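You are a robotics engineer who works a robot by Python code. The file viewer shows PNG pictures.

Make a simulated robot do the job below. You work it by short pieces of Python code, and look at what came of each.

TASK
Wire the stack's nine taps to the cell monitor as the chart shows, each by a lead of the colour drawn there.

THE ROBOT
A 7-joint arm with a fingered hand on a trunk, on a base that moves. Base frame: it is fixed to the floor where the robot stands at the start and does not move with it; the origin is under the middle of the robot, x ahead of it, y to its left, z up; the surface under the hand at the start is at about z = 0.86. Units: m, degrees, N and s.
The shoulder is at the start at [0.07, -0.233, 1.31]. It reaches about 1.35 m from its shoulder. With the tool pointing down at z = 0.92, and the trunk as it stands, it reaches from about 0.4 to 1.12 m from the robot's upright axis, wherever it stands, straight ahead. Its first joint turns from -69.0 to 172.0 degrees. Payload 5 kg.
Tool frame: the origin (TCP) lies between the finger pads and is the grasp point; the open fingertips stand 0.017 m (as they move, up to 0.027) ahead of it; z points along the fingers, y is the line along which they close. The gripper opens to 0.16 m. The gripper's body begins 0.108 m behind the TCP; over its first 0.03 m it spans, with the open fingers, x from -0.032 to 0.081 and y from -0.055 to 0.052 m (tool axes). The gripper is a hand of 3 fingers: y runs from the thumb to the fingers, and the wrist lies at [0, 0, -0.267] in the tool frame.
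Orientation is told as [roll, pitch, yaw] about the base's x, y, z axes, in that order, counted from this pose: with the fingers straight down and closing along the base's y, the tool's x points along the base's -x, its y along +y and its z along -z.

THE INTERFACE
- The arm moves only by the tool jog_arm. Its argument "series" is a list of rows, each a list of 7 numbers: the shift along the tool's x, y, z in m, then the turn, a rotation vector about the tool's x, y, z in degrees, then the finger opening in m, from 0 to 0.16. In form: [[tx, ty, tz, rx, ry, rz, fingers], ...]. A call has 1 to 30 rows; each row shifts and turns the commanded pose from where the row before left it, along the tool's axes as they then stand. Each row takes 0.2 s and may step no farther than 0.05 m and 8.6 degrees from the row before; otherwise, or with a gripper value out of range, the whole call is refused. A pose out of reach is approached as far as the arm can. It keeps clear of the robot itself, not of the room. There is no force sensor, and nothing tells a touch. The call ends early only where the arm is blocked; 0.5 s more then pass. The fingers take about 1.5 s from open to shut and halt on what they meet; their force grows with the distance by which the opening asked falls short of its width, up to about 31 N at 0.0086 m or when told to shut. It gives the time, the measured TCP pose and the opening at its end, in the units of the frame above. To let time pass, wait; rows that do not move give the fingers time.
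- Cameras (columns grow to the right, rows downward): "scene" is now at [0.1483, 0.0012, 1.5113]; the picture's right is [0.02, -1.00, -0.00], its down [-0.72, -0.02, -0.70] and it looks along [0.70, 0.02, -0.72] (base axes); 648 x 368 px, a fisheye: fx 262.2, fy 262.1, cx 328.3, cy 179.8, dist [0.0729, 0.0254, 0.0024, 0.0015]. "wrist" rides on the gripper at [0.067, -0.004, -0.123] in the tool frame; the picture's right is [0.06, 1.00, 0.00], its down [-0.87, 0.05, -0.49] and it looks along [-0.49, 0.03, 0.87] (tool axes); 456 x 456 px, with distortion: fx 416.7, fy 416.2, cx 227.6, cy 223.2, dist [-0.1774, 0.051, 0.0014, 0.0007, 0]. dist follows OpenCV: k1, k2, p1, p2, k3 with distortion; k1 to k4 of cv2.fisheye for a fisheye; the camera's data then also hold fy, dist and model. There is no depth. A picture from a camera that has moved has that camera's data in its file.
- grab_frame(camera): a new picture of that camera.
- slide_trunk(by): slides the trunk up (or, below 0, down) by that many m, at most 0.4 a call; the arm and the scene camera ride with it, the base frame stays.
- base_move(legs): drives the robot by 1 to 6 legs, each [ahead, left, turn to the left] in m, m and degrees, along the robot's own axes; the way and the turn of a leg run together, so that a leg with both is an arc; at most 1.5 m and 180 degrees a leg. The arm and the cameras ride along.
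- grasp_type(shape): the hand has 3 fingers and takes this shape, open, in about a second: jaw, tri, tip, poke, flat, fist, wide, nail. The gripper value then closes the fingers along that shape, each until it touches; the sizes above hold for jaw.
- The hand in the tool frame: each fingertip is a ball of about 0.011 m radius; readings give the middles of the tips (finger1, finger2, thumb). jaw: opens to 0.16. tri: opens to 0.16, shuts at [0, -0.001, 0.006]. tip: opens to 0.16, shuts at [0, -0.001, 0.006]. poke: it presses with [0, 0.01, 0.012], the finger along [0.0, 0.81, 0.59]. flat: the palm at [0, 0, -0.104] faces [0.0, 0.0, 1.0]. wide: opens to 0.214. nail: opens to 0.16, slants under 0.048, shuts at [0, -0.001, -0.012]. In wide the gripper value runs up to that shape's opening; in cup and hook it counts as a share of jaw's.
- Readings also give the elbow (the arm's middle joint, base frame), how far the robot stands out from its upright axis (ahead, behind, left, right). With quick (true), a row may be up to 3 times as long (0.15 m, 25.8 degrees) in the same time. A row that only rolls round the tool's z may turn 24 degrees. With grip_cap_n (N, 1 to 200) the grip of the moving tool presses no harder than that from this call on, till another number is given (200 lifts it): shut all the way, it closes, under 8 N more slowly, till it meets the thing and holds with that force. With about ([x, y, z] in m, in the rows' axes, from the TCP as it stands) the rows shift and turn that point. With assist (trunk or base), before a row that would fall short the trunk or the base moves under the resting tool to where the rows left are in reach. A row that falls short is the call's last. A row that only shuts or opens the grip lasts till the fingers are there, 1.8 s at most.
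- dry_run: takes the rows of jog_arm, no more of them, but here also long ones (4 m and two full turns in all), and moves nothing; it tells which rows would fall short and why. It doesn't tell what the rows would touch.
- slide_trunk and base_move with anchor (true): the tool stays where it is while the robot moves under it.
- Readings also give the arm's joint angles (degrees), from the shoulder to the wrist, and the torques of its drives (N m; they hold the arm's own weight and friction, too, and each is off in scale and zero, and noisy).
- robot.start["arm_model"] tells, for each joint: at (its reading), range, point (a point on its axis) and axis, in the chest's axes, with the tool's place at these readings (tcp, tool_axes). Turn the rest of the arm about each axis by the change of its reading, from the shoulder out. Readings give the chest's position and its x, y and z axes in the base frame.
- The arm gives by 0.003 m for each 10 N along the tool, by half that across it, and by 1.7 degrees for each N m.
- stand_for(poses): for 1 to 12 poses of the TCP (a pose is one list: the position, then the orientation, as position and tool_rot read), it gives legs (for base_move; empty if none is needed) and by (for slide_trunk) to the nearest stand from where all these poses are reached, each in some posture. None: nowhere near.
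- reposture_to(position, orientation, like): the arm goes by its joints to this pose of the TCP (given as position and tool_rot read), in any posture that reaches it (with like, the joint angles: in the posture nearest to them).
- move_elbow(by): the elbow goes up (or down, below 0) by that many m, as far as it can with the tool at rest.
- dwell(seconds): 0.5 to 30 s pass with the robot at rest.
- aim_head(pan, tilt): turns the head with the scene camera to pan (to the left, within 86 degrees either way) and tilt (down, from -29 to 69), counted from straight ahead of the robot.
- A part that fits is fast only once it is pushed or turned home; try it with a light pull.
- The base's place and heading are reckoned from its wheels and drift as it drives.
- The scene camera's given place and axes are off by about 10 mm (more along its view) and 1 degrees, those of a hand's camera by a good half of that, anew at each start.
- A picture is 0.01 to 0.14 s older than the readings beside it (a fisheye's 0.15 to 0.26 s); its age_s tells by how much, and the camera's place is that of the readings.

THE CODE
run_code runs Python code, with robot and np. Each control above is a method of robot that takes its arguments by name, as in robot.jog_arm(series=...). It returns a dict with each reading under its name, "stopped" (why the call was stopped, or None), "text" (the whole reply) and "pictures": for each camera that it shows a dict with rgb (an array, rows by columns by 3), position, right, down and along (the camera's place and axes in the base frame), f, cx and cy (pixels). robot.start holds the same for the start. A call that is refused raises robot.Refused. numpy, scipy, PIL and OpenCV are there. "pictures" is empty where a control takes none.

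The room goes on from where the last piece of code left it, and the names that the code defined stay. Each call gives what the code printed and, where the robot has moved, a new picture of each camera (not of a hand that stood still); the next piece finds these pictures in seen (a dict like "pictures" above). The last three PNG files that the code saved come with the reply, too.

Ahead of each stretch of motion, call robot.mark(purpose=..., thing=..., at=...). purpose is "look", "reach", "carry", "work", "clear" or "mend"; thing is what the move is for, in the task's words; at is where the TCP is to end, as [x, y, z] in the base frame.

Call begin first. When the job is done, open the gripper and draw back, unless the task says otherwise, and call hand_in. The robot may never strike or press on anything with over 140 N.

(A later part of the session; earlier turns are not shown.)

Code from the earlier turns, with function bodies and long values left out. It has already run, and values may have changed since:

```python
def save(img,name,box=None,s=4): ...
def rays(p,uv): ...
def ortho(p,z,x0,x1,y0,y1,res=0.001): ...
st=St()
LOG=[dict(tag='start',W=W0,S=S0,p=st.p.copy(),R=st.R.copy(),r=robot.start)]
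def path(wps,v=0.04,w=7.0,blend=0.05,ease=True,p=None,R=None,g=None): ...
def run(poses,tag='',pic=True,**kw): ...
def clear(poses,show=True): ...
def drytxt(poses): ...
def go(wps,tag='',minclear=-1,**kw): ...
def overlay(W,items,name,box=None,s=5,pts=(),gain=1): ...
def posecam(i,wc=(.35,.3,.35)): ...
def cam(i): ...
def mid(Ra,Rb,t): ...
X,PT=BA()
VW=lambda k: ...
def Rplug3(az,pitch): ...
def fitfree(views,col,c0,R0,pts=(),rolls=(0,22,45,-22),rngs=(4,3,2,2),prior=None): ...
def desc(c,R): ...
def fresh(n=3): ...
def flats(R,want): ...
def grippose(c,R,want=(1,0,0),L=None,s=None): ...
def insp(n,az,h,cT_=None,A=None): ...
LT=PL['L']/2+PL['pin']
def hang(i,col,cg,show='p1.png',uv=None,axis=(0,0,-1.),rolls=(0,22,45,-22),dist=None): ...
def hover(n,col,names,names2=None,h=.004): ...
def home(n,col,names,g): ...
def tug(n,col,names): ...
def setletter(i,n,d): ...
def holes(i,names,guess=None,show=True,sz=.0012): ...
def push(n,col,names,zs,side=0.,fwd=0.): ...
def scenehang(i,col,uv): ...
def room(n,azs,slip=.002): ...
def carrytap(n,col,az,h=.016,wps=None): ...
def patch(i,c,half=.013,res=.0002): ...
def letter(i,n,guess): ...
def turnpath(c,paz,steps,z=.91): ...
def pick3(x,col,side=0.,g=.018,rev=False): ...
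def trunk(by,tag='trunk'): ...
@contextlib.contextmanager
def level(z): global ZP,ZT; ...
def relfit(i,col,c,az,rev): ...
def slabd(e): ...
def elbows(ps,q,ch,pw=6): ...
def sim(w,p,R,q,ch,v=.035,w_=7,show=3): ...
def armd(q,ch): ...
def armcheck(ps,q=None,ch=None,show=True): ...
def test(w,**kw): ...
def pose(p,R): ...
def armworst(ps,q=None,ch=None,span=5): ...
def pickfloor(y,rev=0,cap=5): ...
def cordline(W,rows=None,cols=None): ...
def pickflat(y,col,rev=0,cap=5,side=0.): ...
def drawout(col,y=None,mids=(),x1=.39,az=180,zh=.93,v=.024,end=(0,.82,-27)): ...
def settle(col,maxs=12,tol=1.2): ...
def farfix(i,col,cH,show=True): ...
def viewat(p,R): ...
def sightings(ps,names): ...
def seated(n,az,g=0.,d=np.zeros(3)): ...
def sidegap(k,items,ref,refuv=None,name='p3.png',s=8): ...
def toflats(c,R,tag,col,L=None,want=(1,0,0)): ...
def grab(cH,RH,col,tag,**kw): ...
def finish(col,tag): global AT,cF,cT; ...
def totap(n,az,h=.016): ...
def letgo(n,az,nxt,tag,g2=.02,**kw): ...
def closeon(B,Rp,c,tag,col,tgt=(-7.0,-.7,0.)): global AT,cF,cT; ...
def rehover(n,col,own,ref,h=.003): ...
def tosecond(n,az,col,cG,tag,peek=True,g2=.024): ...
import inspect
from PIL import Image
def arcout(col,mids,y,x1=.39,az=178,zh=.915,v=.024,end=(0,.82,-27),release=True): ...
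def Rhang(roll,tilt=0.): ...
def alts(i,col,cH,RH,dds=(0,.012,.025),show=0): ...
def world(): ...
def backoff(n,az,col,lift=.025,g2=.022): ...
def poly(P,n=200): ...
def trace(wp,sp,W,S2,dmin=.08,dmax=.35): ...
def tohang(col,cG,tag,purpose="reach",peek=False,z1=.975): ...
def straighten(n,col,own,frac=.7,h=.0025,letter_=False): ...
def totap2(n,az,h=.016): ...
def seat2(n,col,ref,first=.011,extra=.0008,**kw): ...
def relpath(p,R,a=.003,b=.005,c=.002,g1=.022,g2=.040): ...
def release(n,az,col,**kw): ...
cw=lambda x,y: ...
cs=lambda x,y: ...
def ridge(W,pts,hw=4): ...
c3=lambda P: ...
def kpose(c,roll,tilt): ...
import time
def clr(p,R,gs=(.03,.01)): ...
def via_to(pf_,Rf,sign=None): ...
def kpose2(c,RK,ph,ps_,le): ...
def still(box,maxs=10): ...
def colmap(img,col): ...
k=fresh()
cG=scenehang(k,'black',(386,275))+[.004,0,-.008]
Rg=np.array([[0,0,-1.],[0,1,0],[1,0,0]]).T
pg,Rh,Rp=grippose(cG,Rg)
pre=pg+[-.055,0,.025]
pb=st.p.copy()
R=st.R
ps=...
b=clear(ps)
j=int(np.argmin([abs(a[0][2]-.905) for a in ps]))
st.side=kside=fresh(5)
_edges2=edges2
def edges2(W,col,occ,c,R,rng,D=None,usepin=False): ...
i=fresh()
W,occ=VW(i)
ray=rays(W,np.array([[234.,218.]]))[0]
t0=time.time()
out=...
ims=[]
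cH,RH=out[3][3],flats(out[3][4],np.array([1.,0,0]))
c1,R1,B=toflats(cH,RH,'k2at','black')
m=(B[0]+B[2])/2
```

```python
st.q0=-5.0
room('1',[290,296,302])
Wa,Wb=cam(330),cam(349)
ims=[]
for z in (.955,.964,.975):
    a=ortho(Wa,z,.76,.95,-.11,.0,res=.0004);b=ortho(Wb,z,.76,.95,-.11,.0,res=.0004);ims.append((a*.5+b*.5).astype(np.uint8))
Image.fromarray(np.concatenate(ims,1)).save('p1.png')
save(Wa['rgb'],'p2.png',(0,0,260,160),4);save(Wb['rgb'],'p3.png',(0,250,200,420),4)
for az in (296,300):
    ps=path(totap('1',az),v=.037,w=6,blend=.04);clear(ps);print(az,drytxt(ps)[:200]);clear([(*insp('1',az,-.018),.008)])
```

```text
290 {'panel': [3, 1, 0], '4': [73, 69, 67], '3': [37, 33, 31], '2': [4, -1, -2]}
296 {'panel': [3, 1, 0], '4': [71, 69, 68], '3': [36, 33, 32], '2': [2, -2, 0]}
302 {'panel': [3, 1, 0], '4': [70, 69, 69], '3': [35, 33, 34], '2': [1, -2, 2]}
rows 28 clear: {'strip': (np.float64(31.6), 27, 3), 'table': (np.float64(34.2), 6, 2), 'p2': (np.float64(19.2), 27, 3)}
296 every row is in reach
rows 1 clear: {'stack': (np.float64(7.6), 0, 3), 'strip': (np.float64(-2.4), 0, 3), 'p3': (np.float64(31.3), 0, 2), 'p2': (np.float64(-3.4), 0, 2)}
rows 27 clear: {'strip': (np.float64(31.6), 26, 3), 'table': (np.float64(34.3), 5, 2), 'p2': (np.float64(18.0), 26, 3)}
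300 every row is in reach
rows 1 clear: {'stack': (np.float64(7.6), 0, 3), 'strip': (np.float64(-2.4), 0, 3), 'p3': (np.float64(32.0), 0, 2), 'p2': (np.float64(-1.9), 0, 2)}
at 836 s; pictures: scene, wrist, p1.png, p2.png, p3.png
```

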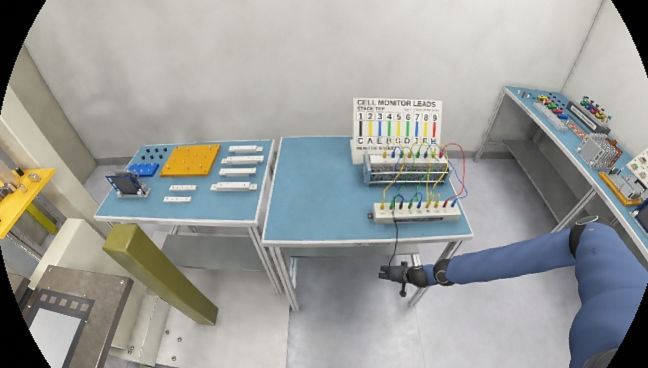

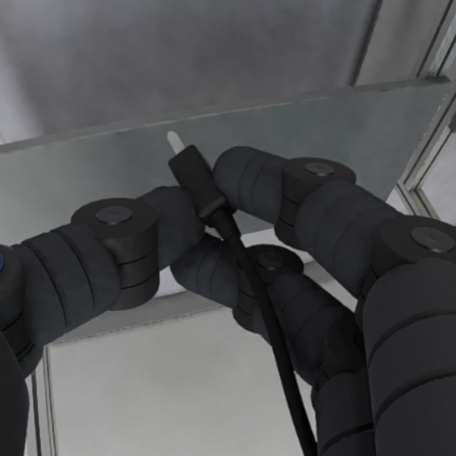

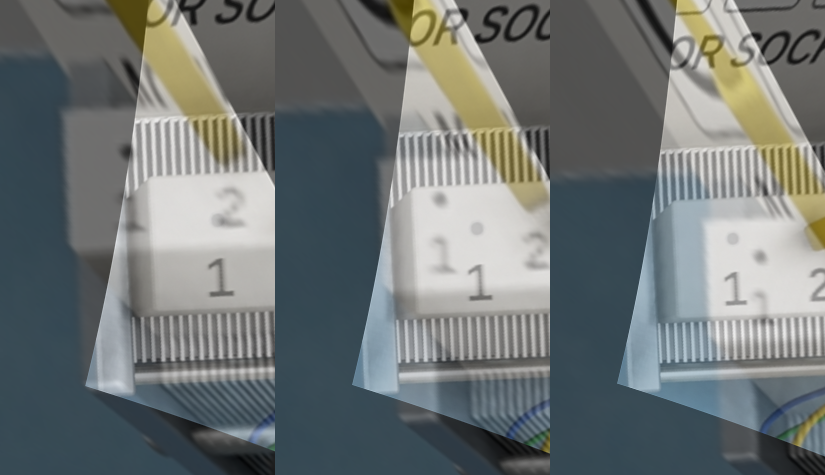

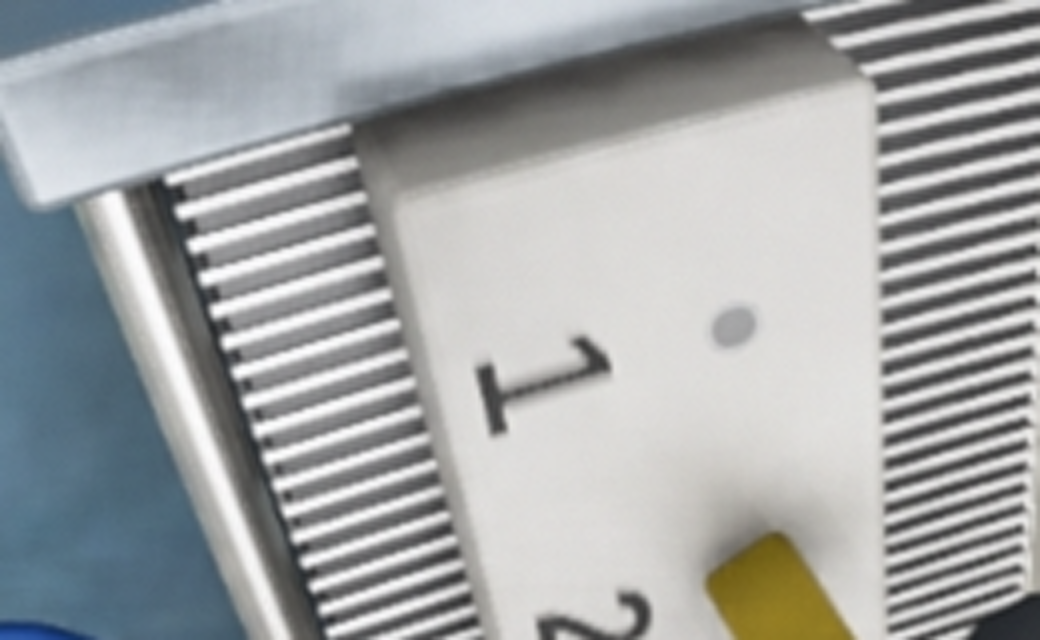

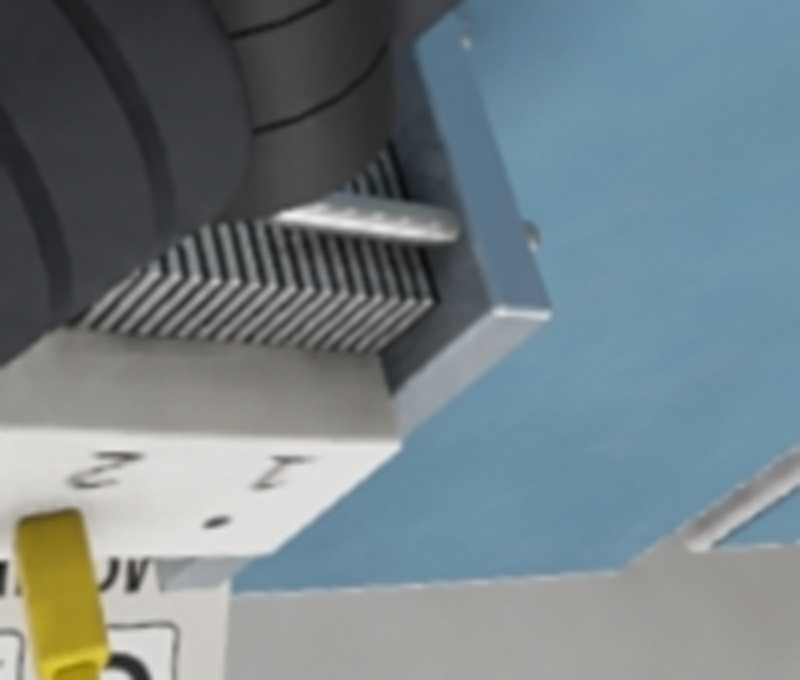

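```python
carrytap('1','black',294)
```

```text
rows 28 clear: {'strip': (np.float64(31.6), 27, 3), 'table': (np.float64(34.4), 5, 2), 'p2': (np.float64(19.7), 27, 3)}
t 841.7 pos [0.8503, -0.0822, 1.0289] rot [29.4, -21.2, -103.9] open 0.003 stop None q [99.2, 12.9, -126.9, 77.3, -71.2, -17.3, 164.8]
  idx 356 err mm [-0.8398  0.4818  0.8315] deg [-0.1284 -0.0503 -0.0344]
at 842 s; pictures: scene, wrist, p1.png, p2.png
```

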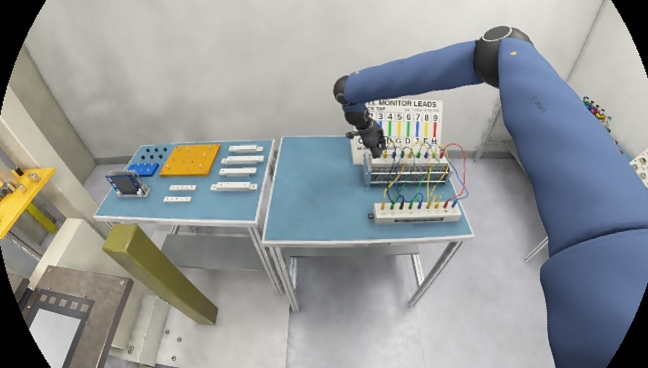

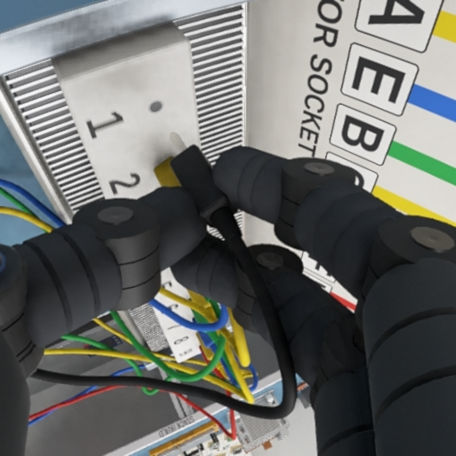

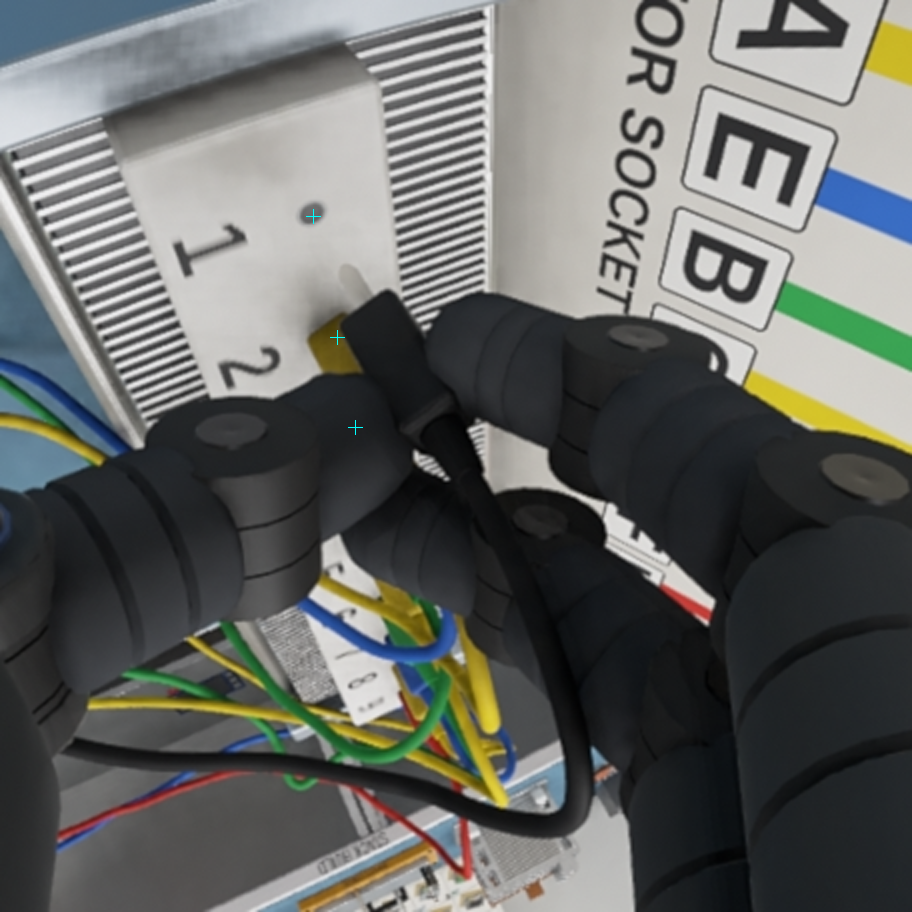

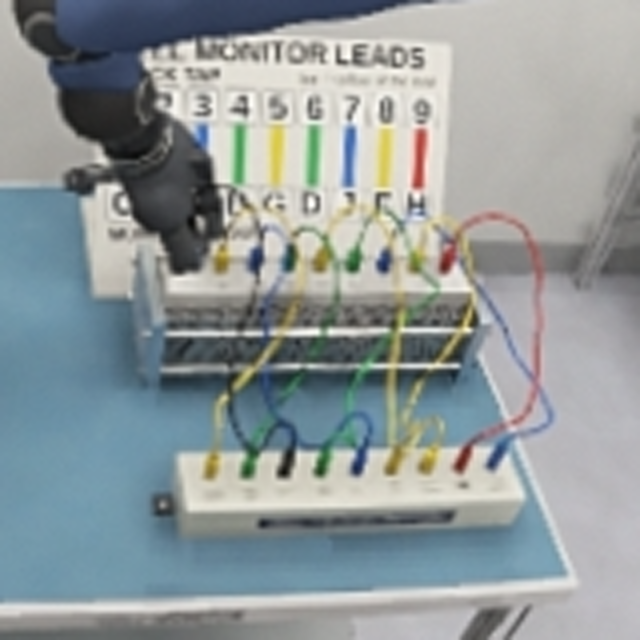

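```python
st.kth=75
hover('1','black','1');i=len(LOG)-1;setletter(i,'1',st.d)
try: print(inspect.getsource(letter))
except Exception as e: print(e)
```

```text
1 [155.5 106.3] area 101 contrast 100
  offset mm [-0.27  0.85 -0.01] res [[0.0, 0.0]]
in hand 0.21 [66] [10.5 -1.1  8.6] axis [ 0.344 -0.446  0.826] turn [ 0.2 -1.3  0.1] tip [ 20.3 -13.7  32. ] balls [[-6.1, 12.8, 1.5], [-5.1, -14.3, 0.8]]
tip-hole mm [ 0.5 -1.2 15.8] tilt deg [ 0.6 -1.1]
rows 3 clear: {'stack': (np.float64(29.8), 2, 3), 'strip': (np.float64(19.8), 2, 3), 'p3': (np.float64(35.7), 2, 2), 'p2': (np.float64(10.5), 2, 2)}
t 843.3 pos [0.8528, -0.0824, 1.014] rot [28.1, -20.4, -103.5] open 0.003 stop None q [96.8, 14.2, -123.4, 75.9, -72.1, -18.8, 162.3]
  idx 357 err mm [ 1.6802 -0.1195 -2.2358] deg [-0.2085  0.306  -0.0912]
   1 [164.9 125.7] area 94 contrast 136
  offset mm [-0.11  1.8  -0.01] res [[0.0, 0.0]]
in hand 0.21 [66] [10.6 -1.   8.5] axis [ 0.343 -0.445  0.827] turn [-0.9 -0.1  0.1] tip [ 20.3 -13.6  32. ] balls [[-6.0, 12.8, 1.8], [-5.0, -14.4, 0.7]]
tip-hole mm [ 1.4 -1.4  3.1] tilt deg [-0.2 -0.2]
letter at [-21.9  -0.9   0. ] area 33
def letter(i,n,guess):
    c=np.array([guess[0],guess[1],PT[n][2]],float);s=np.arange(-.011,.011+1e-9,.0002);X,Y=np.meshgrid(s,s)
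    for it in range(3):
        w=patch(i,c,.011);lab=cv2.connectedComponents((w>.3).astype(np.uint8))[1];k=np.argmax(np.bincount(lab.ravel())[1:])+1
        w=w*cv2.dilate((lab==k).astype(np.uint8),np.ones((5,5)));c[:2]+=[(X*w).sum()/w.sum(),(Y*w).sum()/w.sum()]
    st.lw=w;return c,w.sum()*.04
at 843 s; pictures: scene, wrist, p1.png
```

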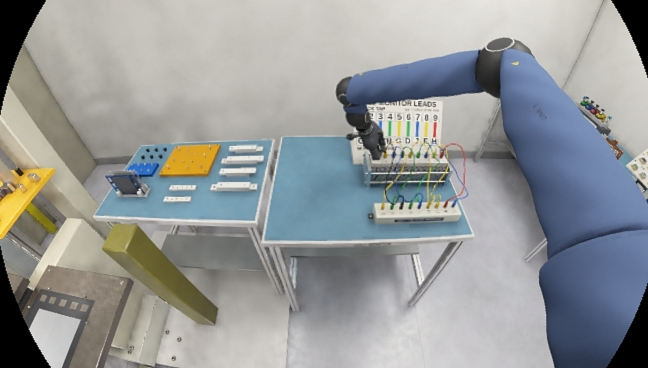

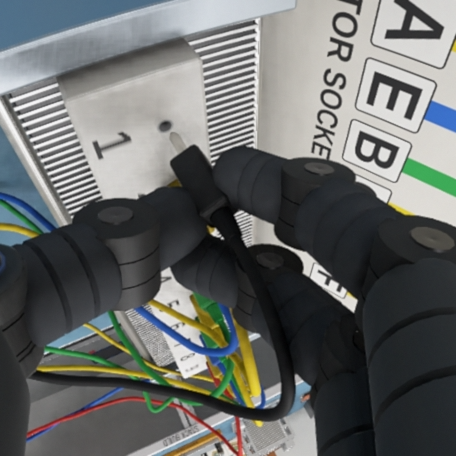

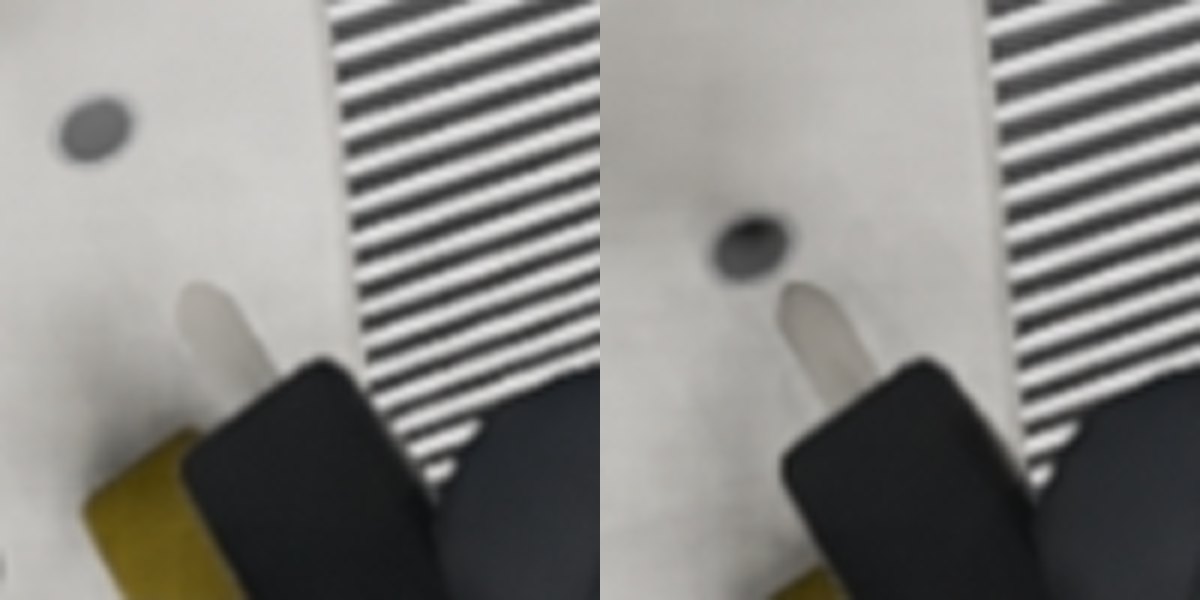

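```python
rehover('1','black','1','@1',h=.0028)
```

```text
tip-hole mm [ 1.4 -1.4  3.1] tilt deg [-0.2 -0.2]
t 843.7 pos [0.8519, -0.0825, 1.0156] rot [28.1, -20.4, -103.5] open 0.003 stop None q [96.8, 14.1, -123.4, 76.0, -72.3, -18.8, 162.5]
  idx 358 err mm [ 2.1881 -1.6618 -0.3574] deg [-0.2085  0.306  -0.0912]
   1 [167.  127.3] area 105 contrast 121
  offset mm [-0.07  1.08 -0.01] res [[0.0, 0.0]]
in hand 0.22 [71] [10.3 -0.9  8.7] axis [ 0.375 -0.455  0.807] turn [0.2 2.2 0.4] tip [ 21.  -13.8  31.6] balls [[-6.0, 12.9, 1.2], [-5.1, -14.3, 0.2]]
tip-hole mm [0.4 0.7 3.4] tilt deg [-0.8  1.9]
letter at [-22.   -0.6   0. ] area 32
tip-hole mm [0.4 0.7 3.4] tilt deg [-0.8  1.9]
move [-0.4 -0.7 -5.4]
t 844.6 pos [0.8522, -0.0815, 1.0108] rot [28.0, -20.5, -103.5] open 0.003 stop None q [96.4, 14.1, -123.4, 75.8, -72.1, -19.1, 162.5]
  idx 359 err mm [2.842  0.0685 0.2918] deg [-0.2839  0.4205 -0.1262]
   letter area 34 of 32
in hand 0.21 [72] [10.1 -0.9  9.1] axis [ 0.381 -0.457  0.803] turn [-0.5  0.4  0.1] tip [ 21.  -13.9  31.9] balls [[-6.3, 12.9, 0.9], [-5.4, -14.3, -0.3]]
[[0.0146, 0.0125, 0.0069], [-0.0153, -0.0012, 0.0008], [0.0, -0.0099, 0.0021]] [62.98, 3.5, 7.77, -5.37, 0.23, -1.23, 0.2]
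at 845 s; pictures: scene, wrist, p1.png
```

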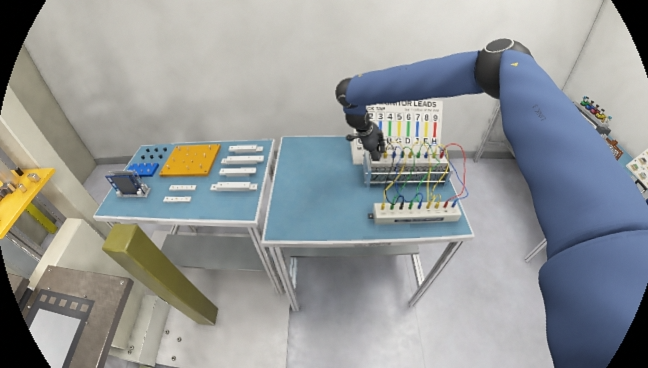

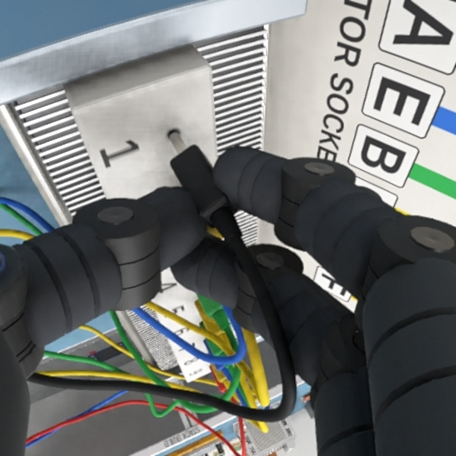

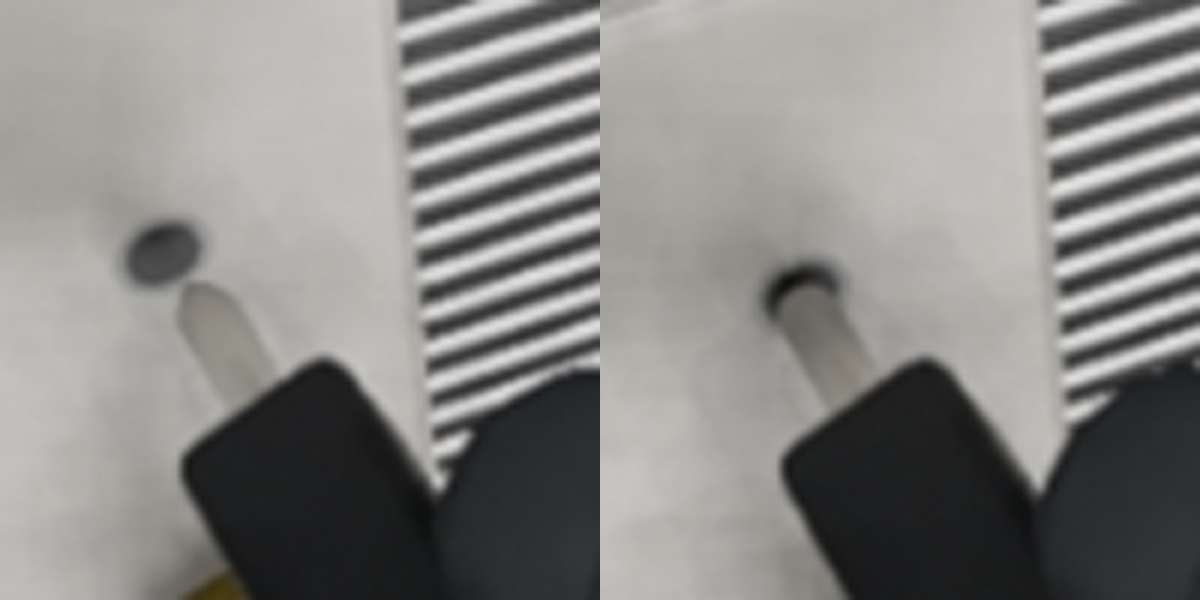

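```python
g=push('1','black','@1',(.003,.007,.011),fwd=-.0003);print(g)
```

```text
t 845.5 pos [0.8507, -0.0824, 1.0021] rot [28.4, -20.3, -103.6] open 0.0035 stop None q [95.7, 14.0, -123.4, 75.4, -71.7, -19.6, 162.4]
  idx 360 err mm [ 1.4319 -1.1177  2.5918] deg [-0.177   0.0092 -0.0874]
   letter area 42 of 32
[[0.0154, 0.0131, 0.0065], [-0.0153, -0.0012, 0.0008], [0.0, -0.0099, 0.0021]] [57.92, 3.7, 6.62, -4.03, 0.69, -0.93, 0.17]
gap mm 5.9 tilt [ 0.1 -0.2] lat [-0.5  0.1] 0.12 [40] 15
0.005944068638868986
at 846 s; pictures: scene, wrist, p2.png
```

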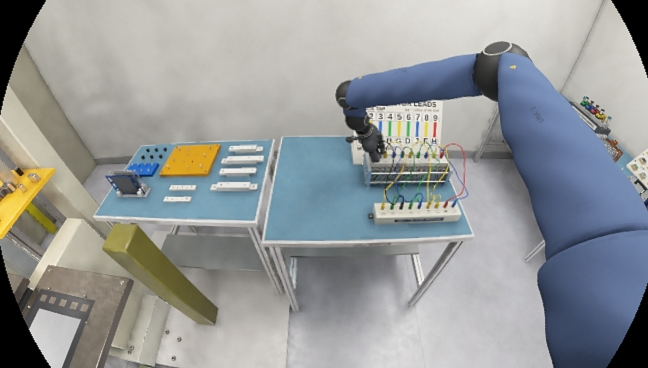

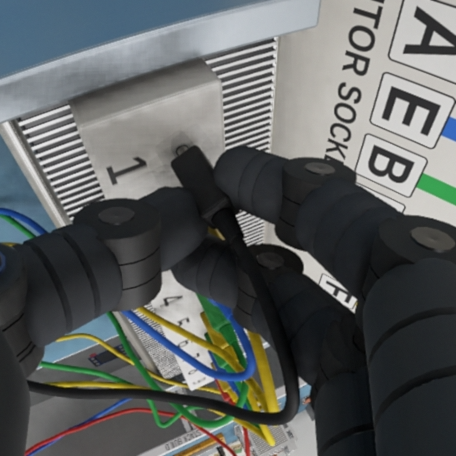

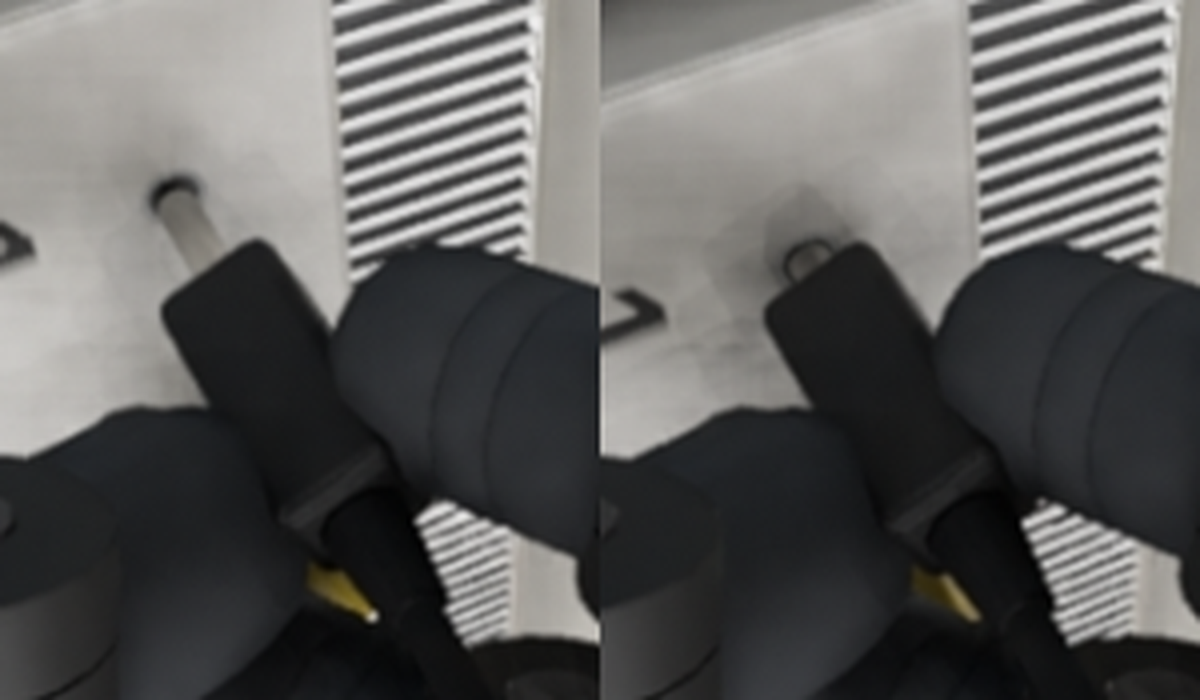

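```python
_holes2=holes
dlast,_=_holes2(len(LOG)-1,'@1',st.d,show=False);print(dlast)
def holes(i,names,guess=None,show=True,sz=.0012):
    if names=='#': return dlast,None
    return _holes2(i,names,guess,show,sz)
g=home('1','black','#',g+.0008);lag=posecam(len(LOG)-1)[1][2]-st.p[2];print(g,lag)
ims=[]
for k in (359,360,len(LOG)-1): ims.append(np.clip(ortho(cam(k),PT['1'][2],.82,.875,-.10,-.05,res=.00012)*1.3,0,255).astype(np.uint8))
Image.fromarray(np.concatenate(ims,1)).save('p1.png')
```

```text
letter area 42 of 32
[0.0001 0.0016 0.    ]
t 846.5 pos [0.8503, -0.0802, 0.9929] rot [28.7, -20.1, -103.7] open 0.0045 stop None q [94.8, 13.9, -123.4, 74.7, -71.0, -20.2, 162.1]
  idx 361 err mm [1.0319 1.0823 8.3985] deg [-0.0488 -0.3115 -0.0843]
[[0.0148, 0.0139, 0.0069], [-0.0155, -0.0003, 0.0009], [-0.0002, -0.0084, 0.0008]] [45.56, 0.79, 4.99, -3.22, 3.36, 0.7, 0.17]
gap mm -0.1 tilt [-0.1 -0.7] lat [0.5 0.3] 0.13 [33] 15
-0.00012002161957166136 0.00795409712622841
at 847 s; pictures: scene, wrist, p2.png, p1.png
```

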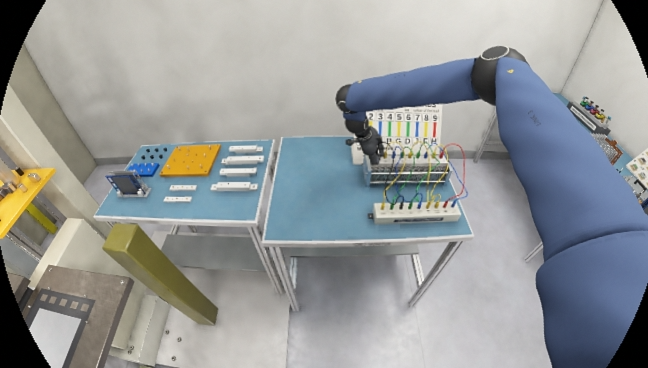

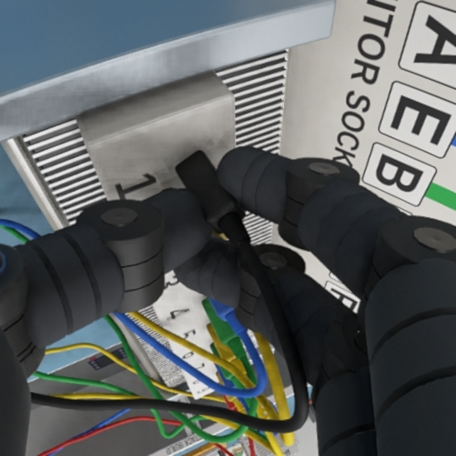

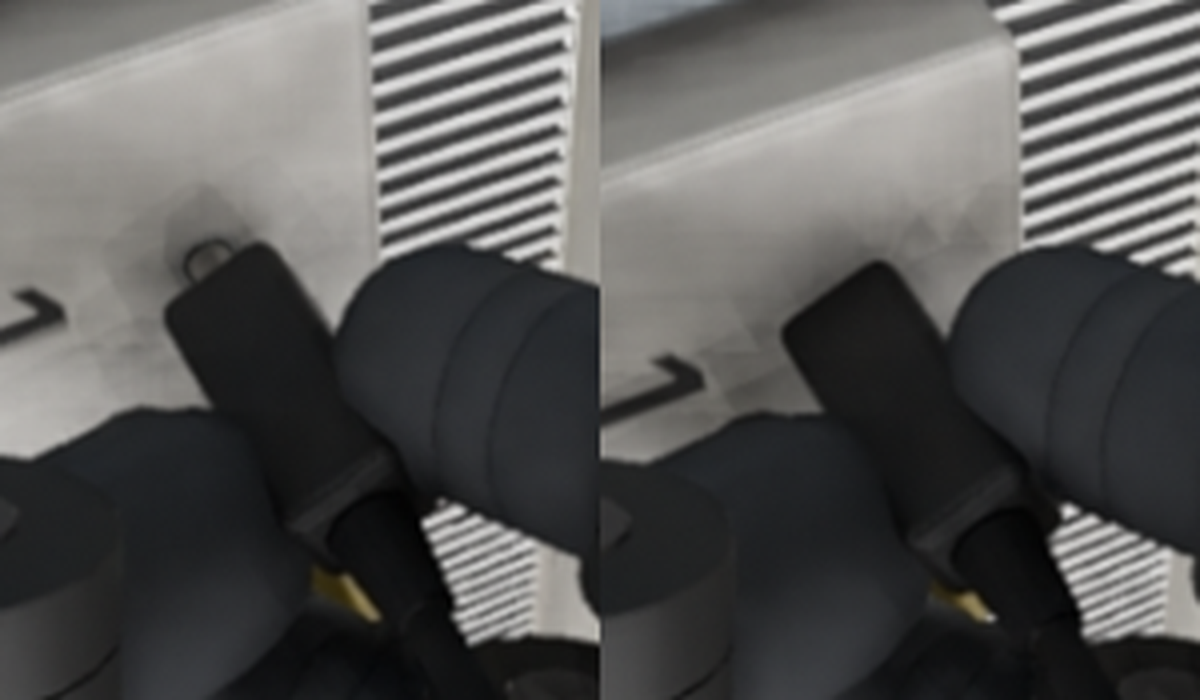

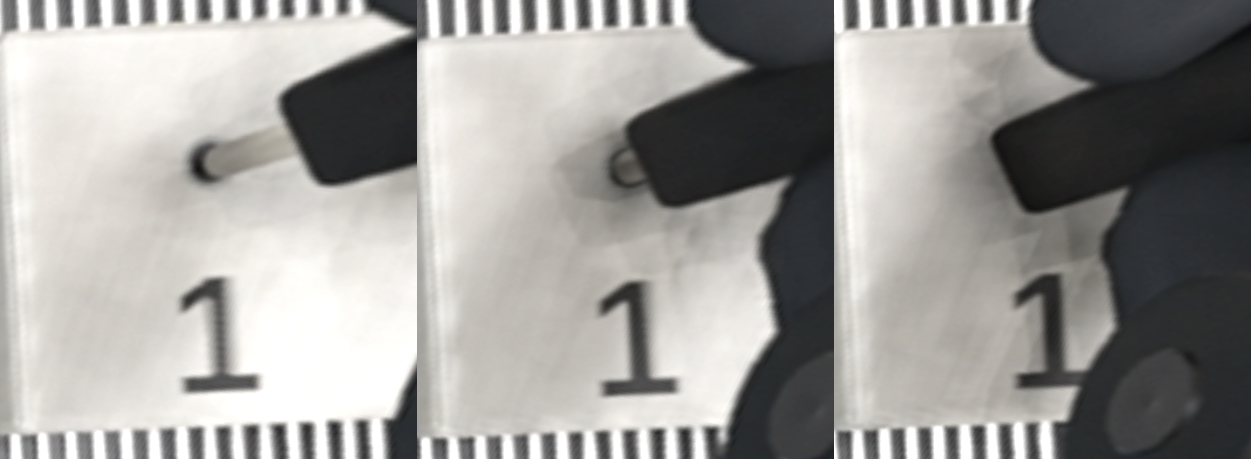

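```python
g=tug('1','black','#');print(g)
ims=[]
for k in (361,len(LOG)-1): ims.append(np.clip(ortho(cam(k),PT['1'][2],.82,.875,-.10,-.05,res=.00012)*1.3,0,255).astype(np.uint8))
ims.append(np.clip(ortho(cam(329),PT['2'][2],.8216,.8766,-.1358,-.0858,res=.00012)*1.3,0,255).astype(np.uint8)[:ims[0].shape[0]])
h=min(a.shape[0] for a in ims);Image.fromarray(np.concatenate([a[:h] for a in ims],1)).save('p2.png')
```

```text
t 847.4 pos [0.8501, -0.0809, 0.9946] rot [28.1, -20.3, -103.4] open 0.0041 stop None q [95.0, 14.1, -123.1, 75.1, -71.5, -20.1, 162.0]
  idx 362 err mm [0.8319 0.3823 0.2   ] deg [-0.1115  0.2827  0.009 ]
[62.06, 2.64, 9.47, -6.01, 1.02, -1.54, 0.28]
gap mm 0.0 tilt [ 0.5 -0.8] lat [-0.1  0.2] 0.11 [38] 15
3.83566889429444e-05
at 847 s; pictures: scene, wrist, p1.png, p2.png
```

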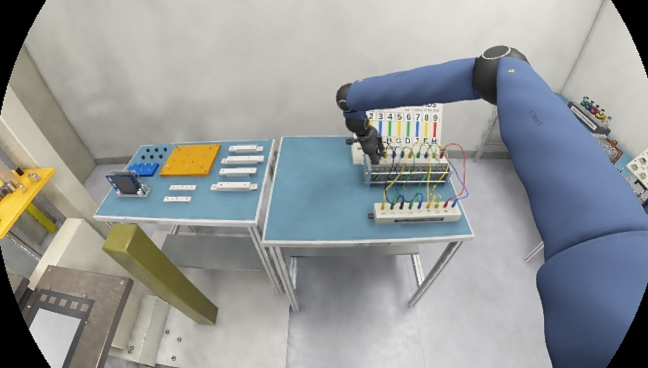

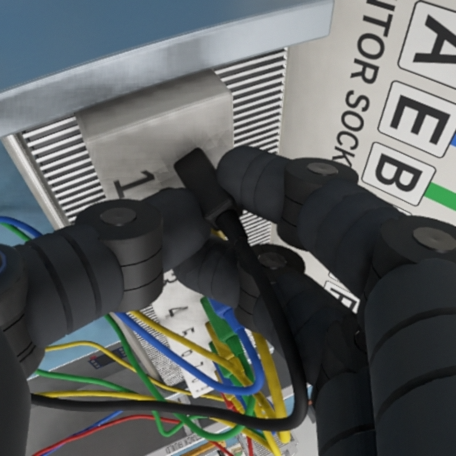

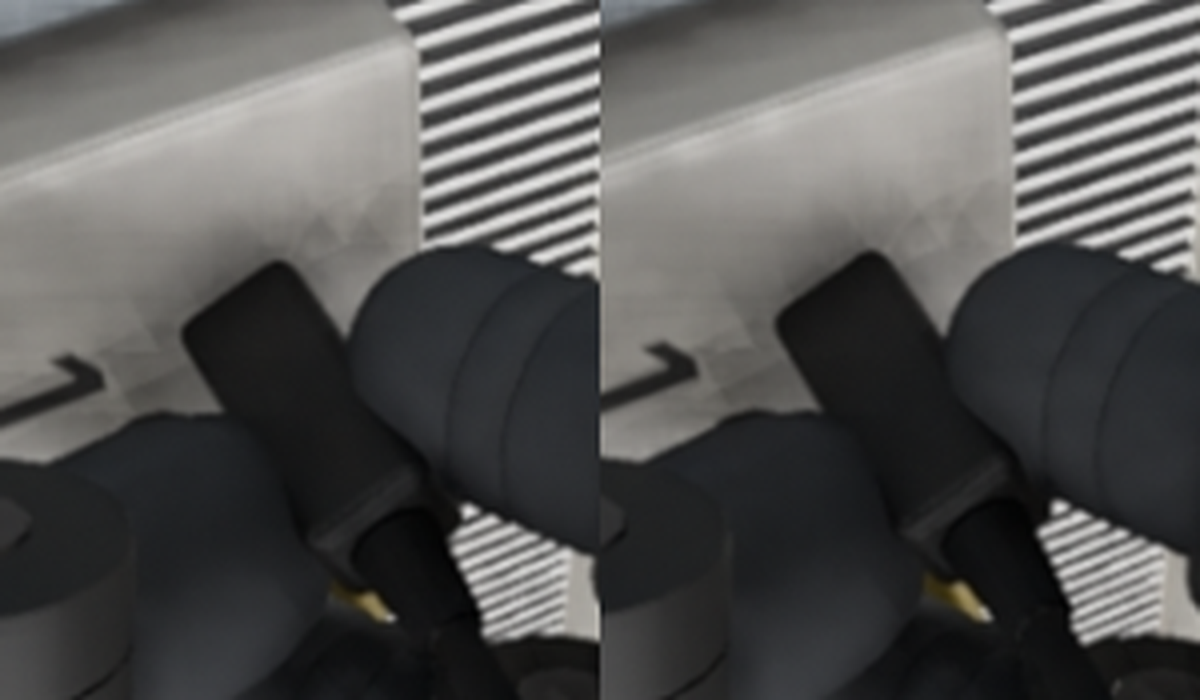

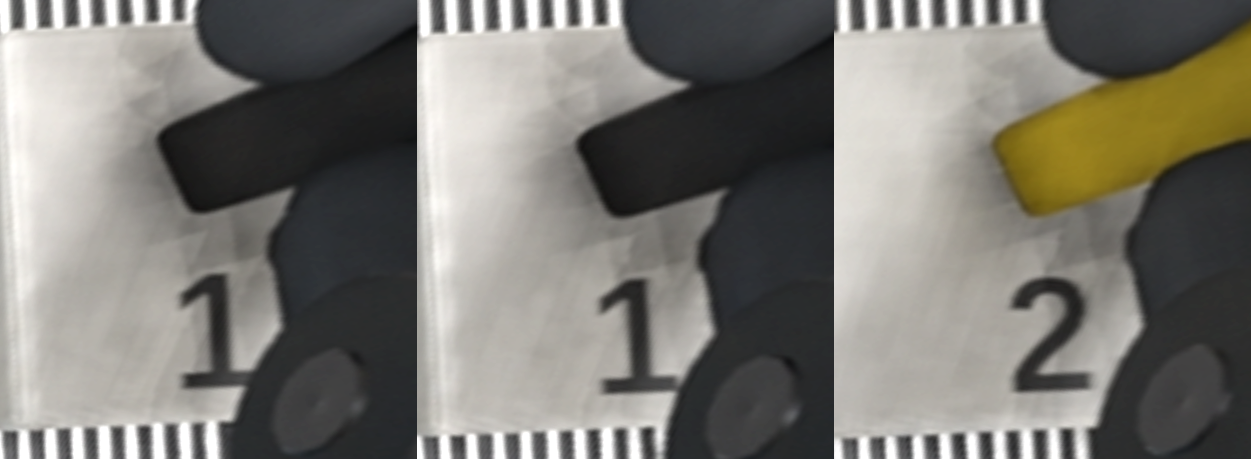

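```python
letgo('1',294,None,'1rel',g2=.02)
k=fresh();print(k,st.p)
save(cam(k)['rgb'],'p1.png',s=2)
```

```text
t 849.5 pos [0.837, -0.0467, 1.038] rot [28.2, -20.3, -103.6] open 0.0202 stop None q [97.7, 12.6, -121.3, 78.0, -75.7, -18.7, 165.7]
  idx 363 err mm [ 4.0079  0.6216 -0.5491] deg [-0.133   0.1916 -0.1565]
363 [ 0.833  -0.0473  1.0385]
at 850 s; pictures: scene, wrist, p1.png
```

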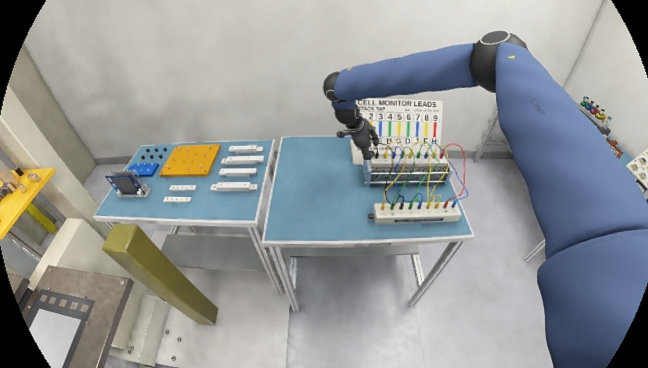

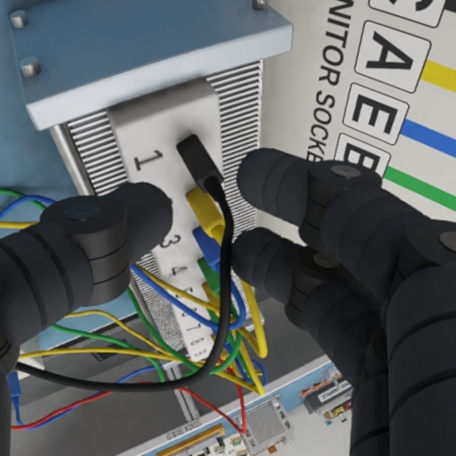

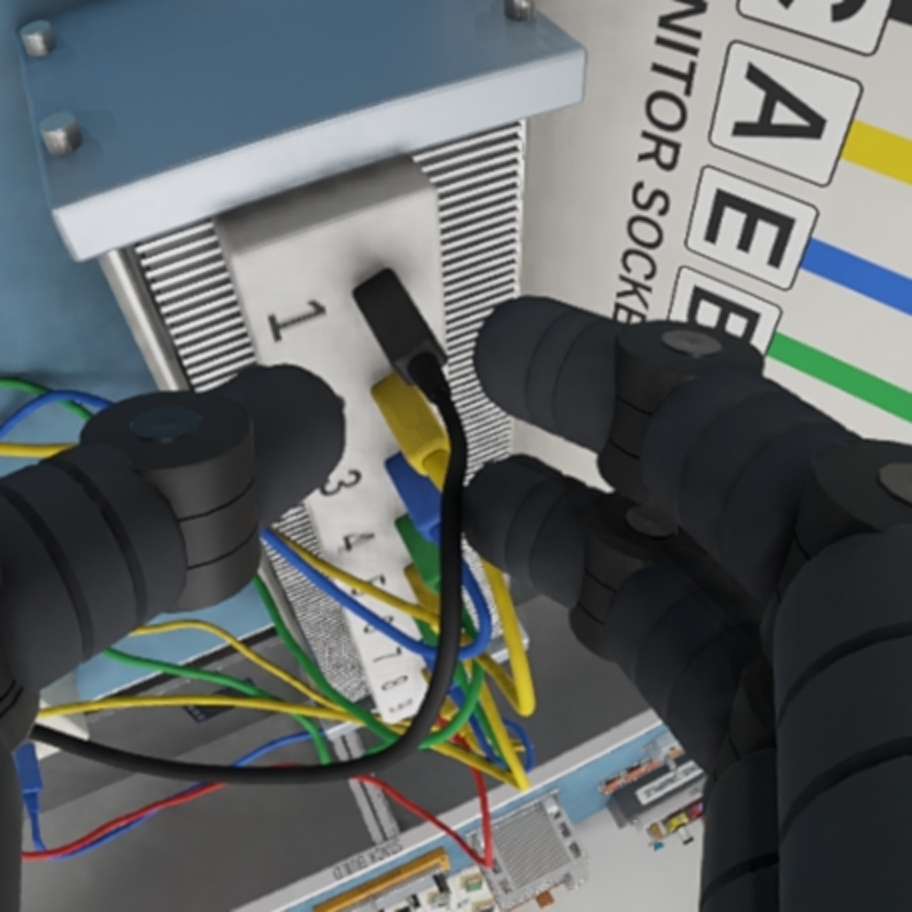

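```python
p=st.p.copy();R=st.R
Rf=Rplug3(180,-15)
p1=p-R[:,2]*.045+R[:,0]*.015
print(p1)
wps=[(p1,R,.035),(np.array([.76,0.0,1.12]),Rplug3(262,-18),.07),(np.array([.60,-.22,1.11]),Rf,.15)]
ps=path(wps,v=.12)
print(len(ps),clear(ps));print(drytxt(ps))
for q in ps: print(np.round(q[0],3),round(q[2],3))
```

```text
[ 0.8187 -0.0154  1.0706]
rows 39 clear: {}
39 {'mon': (np.float64(0.18189228367545462), 0, 3), 'knob': (np.float64(0.22426408215120783), 0, 3), 'stack': (np.float64(0.07654646192355416), 0, 3), 'strip': (np.float64(0.07394859573777057), 0, 3), 'chart': (np.float64(0.13071306305455008), 0, 1), 'chart2': (np.float64(0.14448228363003834), 0, 1), 'table': (np.float64(0.17669835528275055), 0, 3), 'table2': (np.float64(0.401247830239147), 0, 6), 'pF': (np.float64(0.15755359097421648), 36, 3), 'p8': (np.float64(0.21870460417708612), 33, 3), 'pJ': (np.float64(0.17263362378232983), 38, 3), 'p7': (np.float64(0.20013154330300978), 33, 3), 'pH': (np.float64(0.1634087882011894), 37, 3), 'p9': (np.float64(0.23973500121659302), 34, 3), 'pD': (np.float64(0.1635010172433141), 34, 3), 'p6': (np.float64(0.18146604892732082), 32, 3), 'pG': (np.float64(0.15911556969327983), 36, 3), 'p5': (np.float64(0.1648774348591539), 31, 3), 'pB': (np.float64(0.15813553626575905), 37, 1), 'p4': (np.float64(0.15014748709188178), 30, 3), 'pE': (np.float64(0.15882111446875993), 35, 3), 'p3': (np.float64(0.12057596307683227), 0, 2), 'pA': (np.float64(0.15751323521778224), 34, 1), 'p2': (np.float64(0.09390609181315882), 0, 2), 'pC': (np.float64(0.1604383095622597), 38, 1), 'p1': (np.float64(0.07435379018729446), 0, 2), 'legL': (np.float64(0.4069464895322732), 5, 6)}
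every row is in reach
[ 0.82  -0.019  1.067] 0.035
[ 0.816 -0.015  1.073] 0.036
[ 0.814 -0.014  1.075] 0.038
[ 0.812 -0.014  1.077] 0.039
[ 0.809 -0.013  1.078] 0.041
[ 0.807 -0.012  1.08 ] 0.042
[ 0.805 -0.012  1.082] 0.043
[ 0.802 -0.011  1.084] 0.045
[ 0.8   -0.011  1.086] 0.046
[ 0.798 -0.01   1.088] 0.047
[ 0.796 -0.009  1.09 ] 0.049
[ 0.793 -0.009  1.092] 0.05
[ 0.791 -0.008  1.094] 0.052
[ 0.789 -0.008  1.096] 0.053
[ 0.786 -0.007  1.098] 0.054
[ 0.784 -0.006  1.1  ] 0.056
[ 0.782 -0.006  1.102] 0.057
[ 0.78  -0.005  1.103] 0.058
[ 0.777 -0.005  1.105] 0.06
[ 0.775 -0.004  1.107] 0.061
[ 0.773 -0.003  1.109] 0.062
[ 0.77  -0.003  1.111] 0.064
[ 0.768 -0.002  1.113] 0.065
[ 0.766 -0.002  1.115] 0.067
[ 0.764 -0.001  1.117] 0.068
[ 0.761 -0.     1.119] 0.069
[ 0.754 -0.008  1.12 ] 0.073
[ 0.741 -0.027  1.119] 0.08
[ 0.727 -0.045  1.118] 0.086
[ 0.714 -0.064  1.117] 0.093
[ 0.701 -0.082  1.116] 0.1
[ 0.687 -0.1    1.115] 0.107
[ 0.674 -0.119  1.115] 0.113
[ 0.66  -0.137  1.114] 0.12
[ 0.647 -0.156  1.113] 0.127
[ 0.634 -0.174  1.112] 0.133
[ 0.62  -0.192  1.111] 0.14
[ 0.607 -0.211  1.11 ] 0.147
[ 0.6  -0.22  1.11] 0.15
at 850 s; pictures: scene, wrist
```

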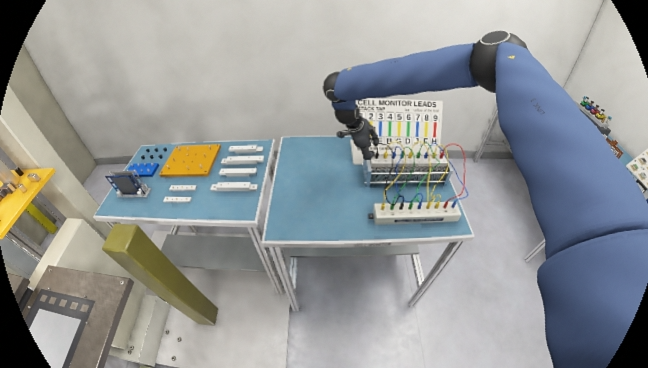

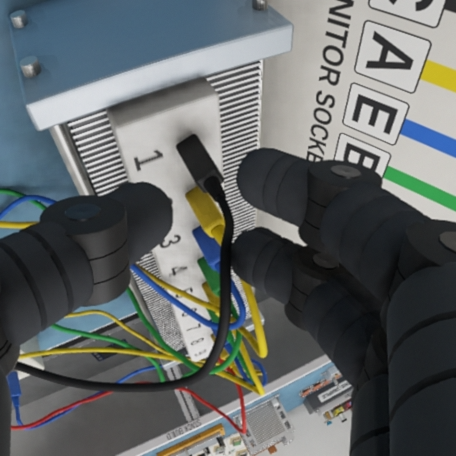

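```python
wps=[(p1,R,.035),(np.array([.76,-0.02,1.125]),Rplug3(105,-18),.07),(np.array([.60,-.22,1.11]),Rf,.15)]
ps=path(wps,v=.035,w=7.5,blend=.03)
b=clear(ps);print(len(ps),min(v[0] for v in b.values()));print(drytxt(ps))
for q in ps: print(np.round(q[0],3),np.round(q[1][:,0],2),np.round(q[1][:,2],2),round(q[2],3))
```

```text
rows 17 clear: {}
17 0.05036560548204239
every row is in reach
[ 0.828 -0.036  1.05 ] [ 0.22  0.91 -0.34] [ 0.39 -0.41 -0.83] 0.025
[ 0.817 -0.019  1.07 ] [ 0.19  0.92 -0.35] [ 0.37 -0.4  -0.84] 0.036
[ 0.804 -0.017  1.084] [ 0.1   0.93 -0.36] [ 0.32 -0.37 -0.87] 0.044
[ 0.791 -0.018  1.097] [-0.    0.93 -0.35] [ 0.25 -0.34 -0.9 ] 0.052
[ 0.777 -0.019  1.109] [-0.11  0.93 -0.34] [ 0.18 -0.32 -0.93] 0.06
[ 0.764 -0.021  1.12 ] [-0.21  0.92 -0.32] [ 0.12 -0.3  -0.95] 0.067
[ 0.749 -0.033  1.124] [-0.33  0.89 -0.31] [ 0.1  -0.29 -0.95] 0.075
[ 0.734 -0.053  1.123] [-0.44  0.85 -0.3 ] [ 0.13 -0.27 -0.95] 0.083
[ 0.718 -0.072  1.121] [-0.54  0.78 -0.3 ] [ 0.16 -0.25 -0.95] 0.091
[ 0.702 -0.092  1.12 ] [-0.64  0.71 -0.29] [ 0.19 -0.22 -0.96] 0.099
[ 0.686 -0.112  1.118] [-0.73  0.62 -0.29] [ 0.21 -0.19 -0.96] 0.107
[ 0.671 -0.131  1.117] [-0.8   0.52 -0.28] [ 0.23 -0.16 -0.96] 0.115
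[ 0.655 -0.151  1.115] [-0.87  0.42 -0.28] [ 0.24 -0.13 -0.96] 0.122
[ 0.639 -0.171  1.114] [-0.91  0.3  -0.27] [ 0.25 -0.09 -0.96] 0.13
[ 0.624 -0.19   1.112] [-0.95  0.18 -0.27] [ 0.26 -0.06 -0.96] 0.138
[ 0.608 -0.21   1.111] [-0.96  0.06 -0.26] [ 0.26 -0.02 -0.97] 0.146
[ 0.6  -0.22  1.11] [-0.97  0.   -0.26] [ 0.26 -0.   -0.97] 0.15
at 850 s; pictures: scene, wrist
```

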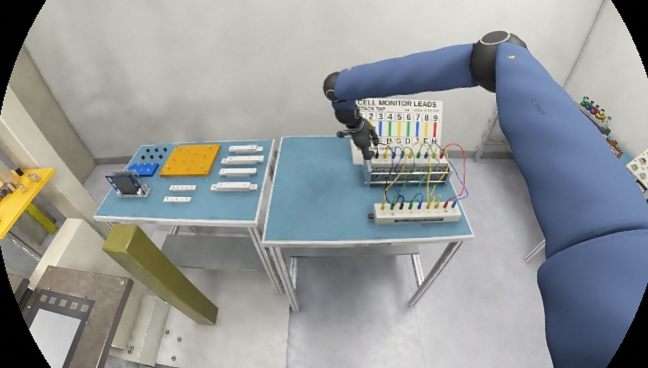

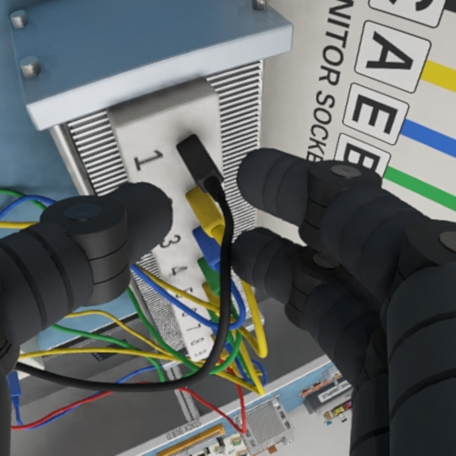

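```python
robot.mark(purpose="clear",thing="the wired stack and cell monitor",at=[.60,-.22,1.11])
go(wps,'back1',v=.035,w=7.5,blend=.03)
k=fresh(8);print(k)
save(cam(k)['rgb'],'p1.png',s=2.5)
save(cam(k)['rgb'],'p2.png',(60,70,400,190),s=4.5)
```

```text
rows 17 clear: {}
t 853.6 pos [0.6027, -0.2205, 1.1099] rot [0.1, -15.1, 0.1] open 0.148 stop None q [112.5, 52.2, -123.1, 117.9, -63.7, -8.5, 62.3]
  idx 364 err mm [ 2.7 -0.5 -0.1] deg [ 0.0967 -0.0999  0.126 ]
364
at 854 s; pictures: scene, wrist, p1.png, p2.png
```

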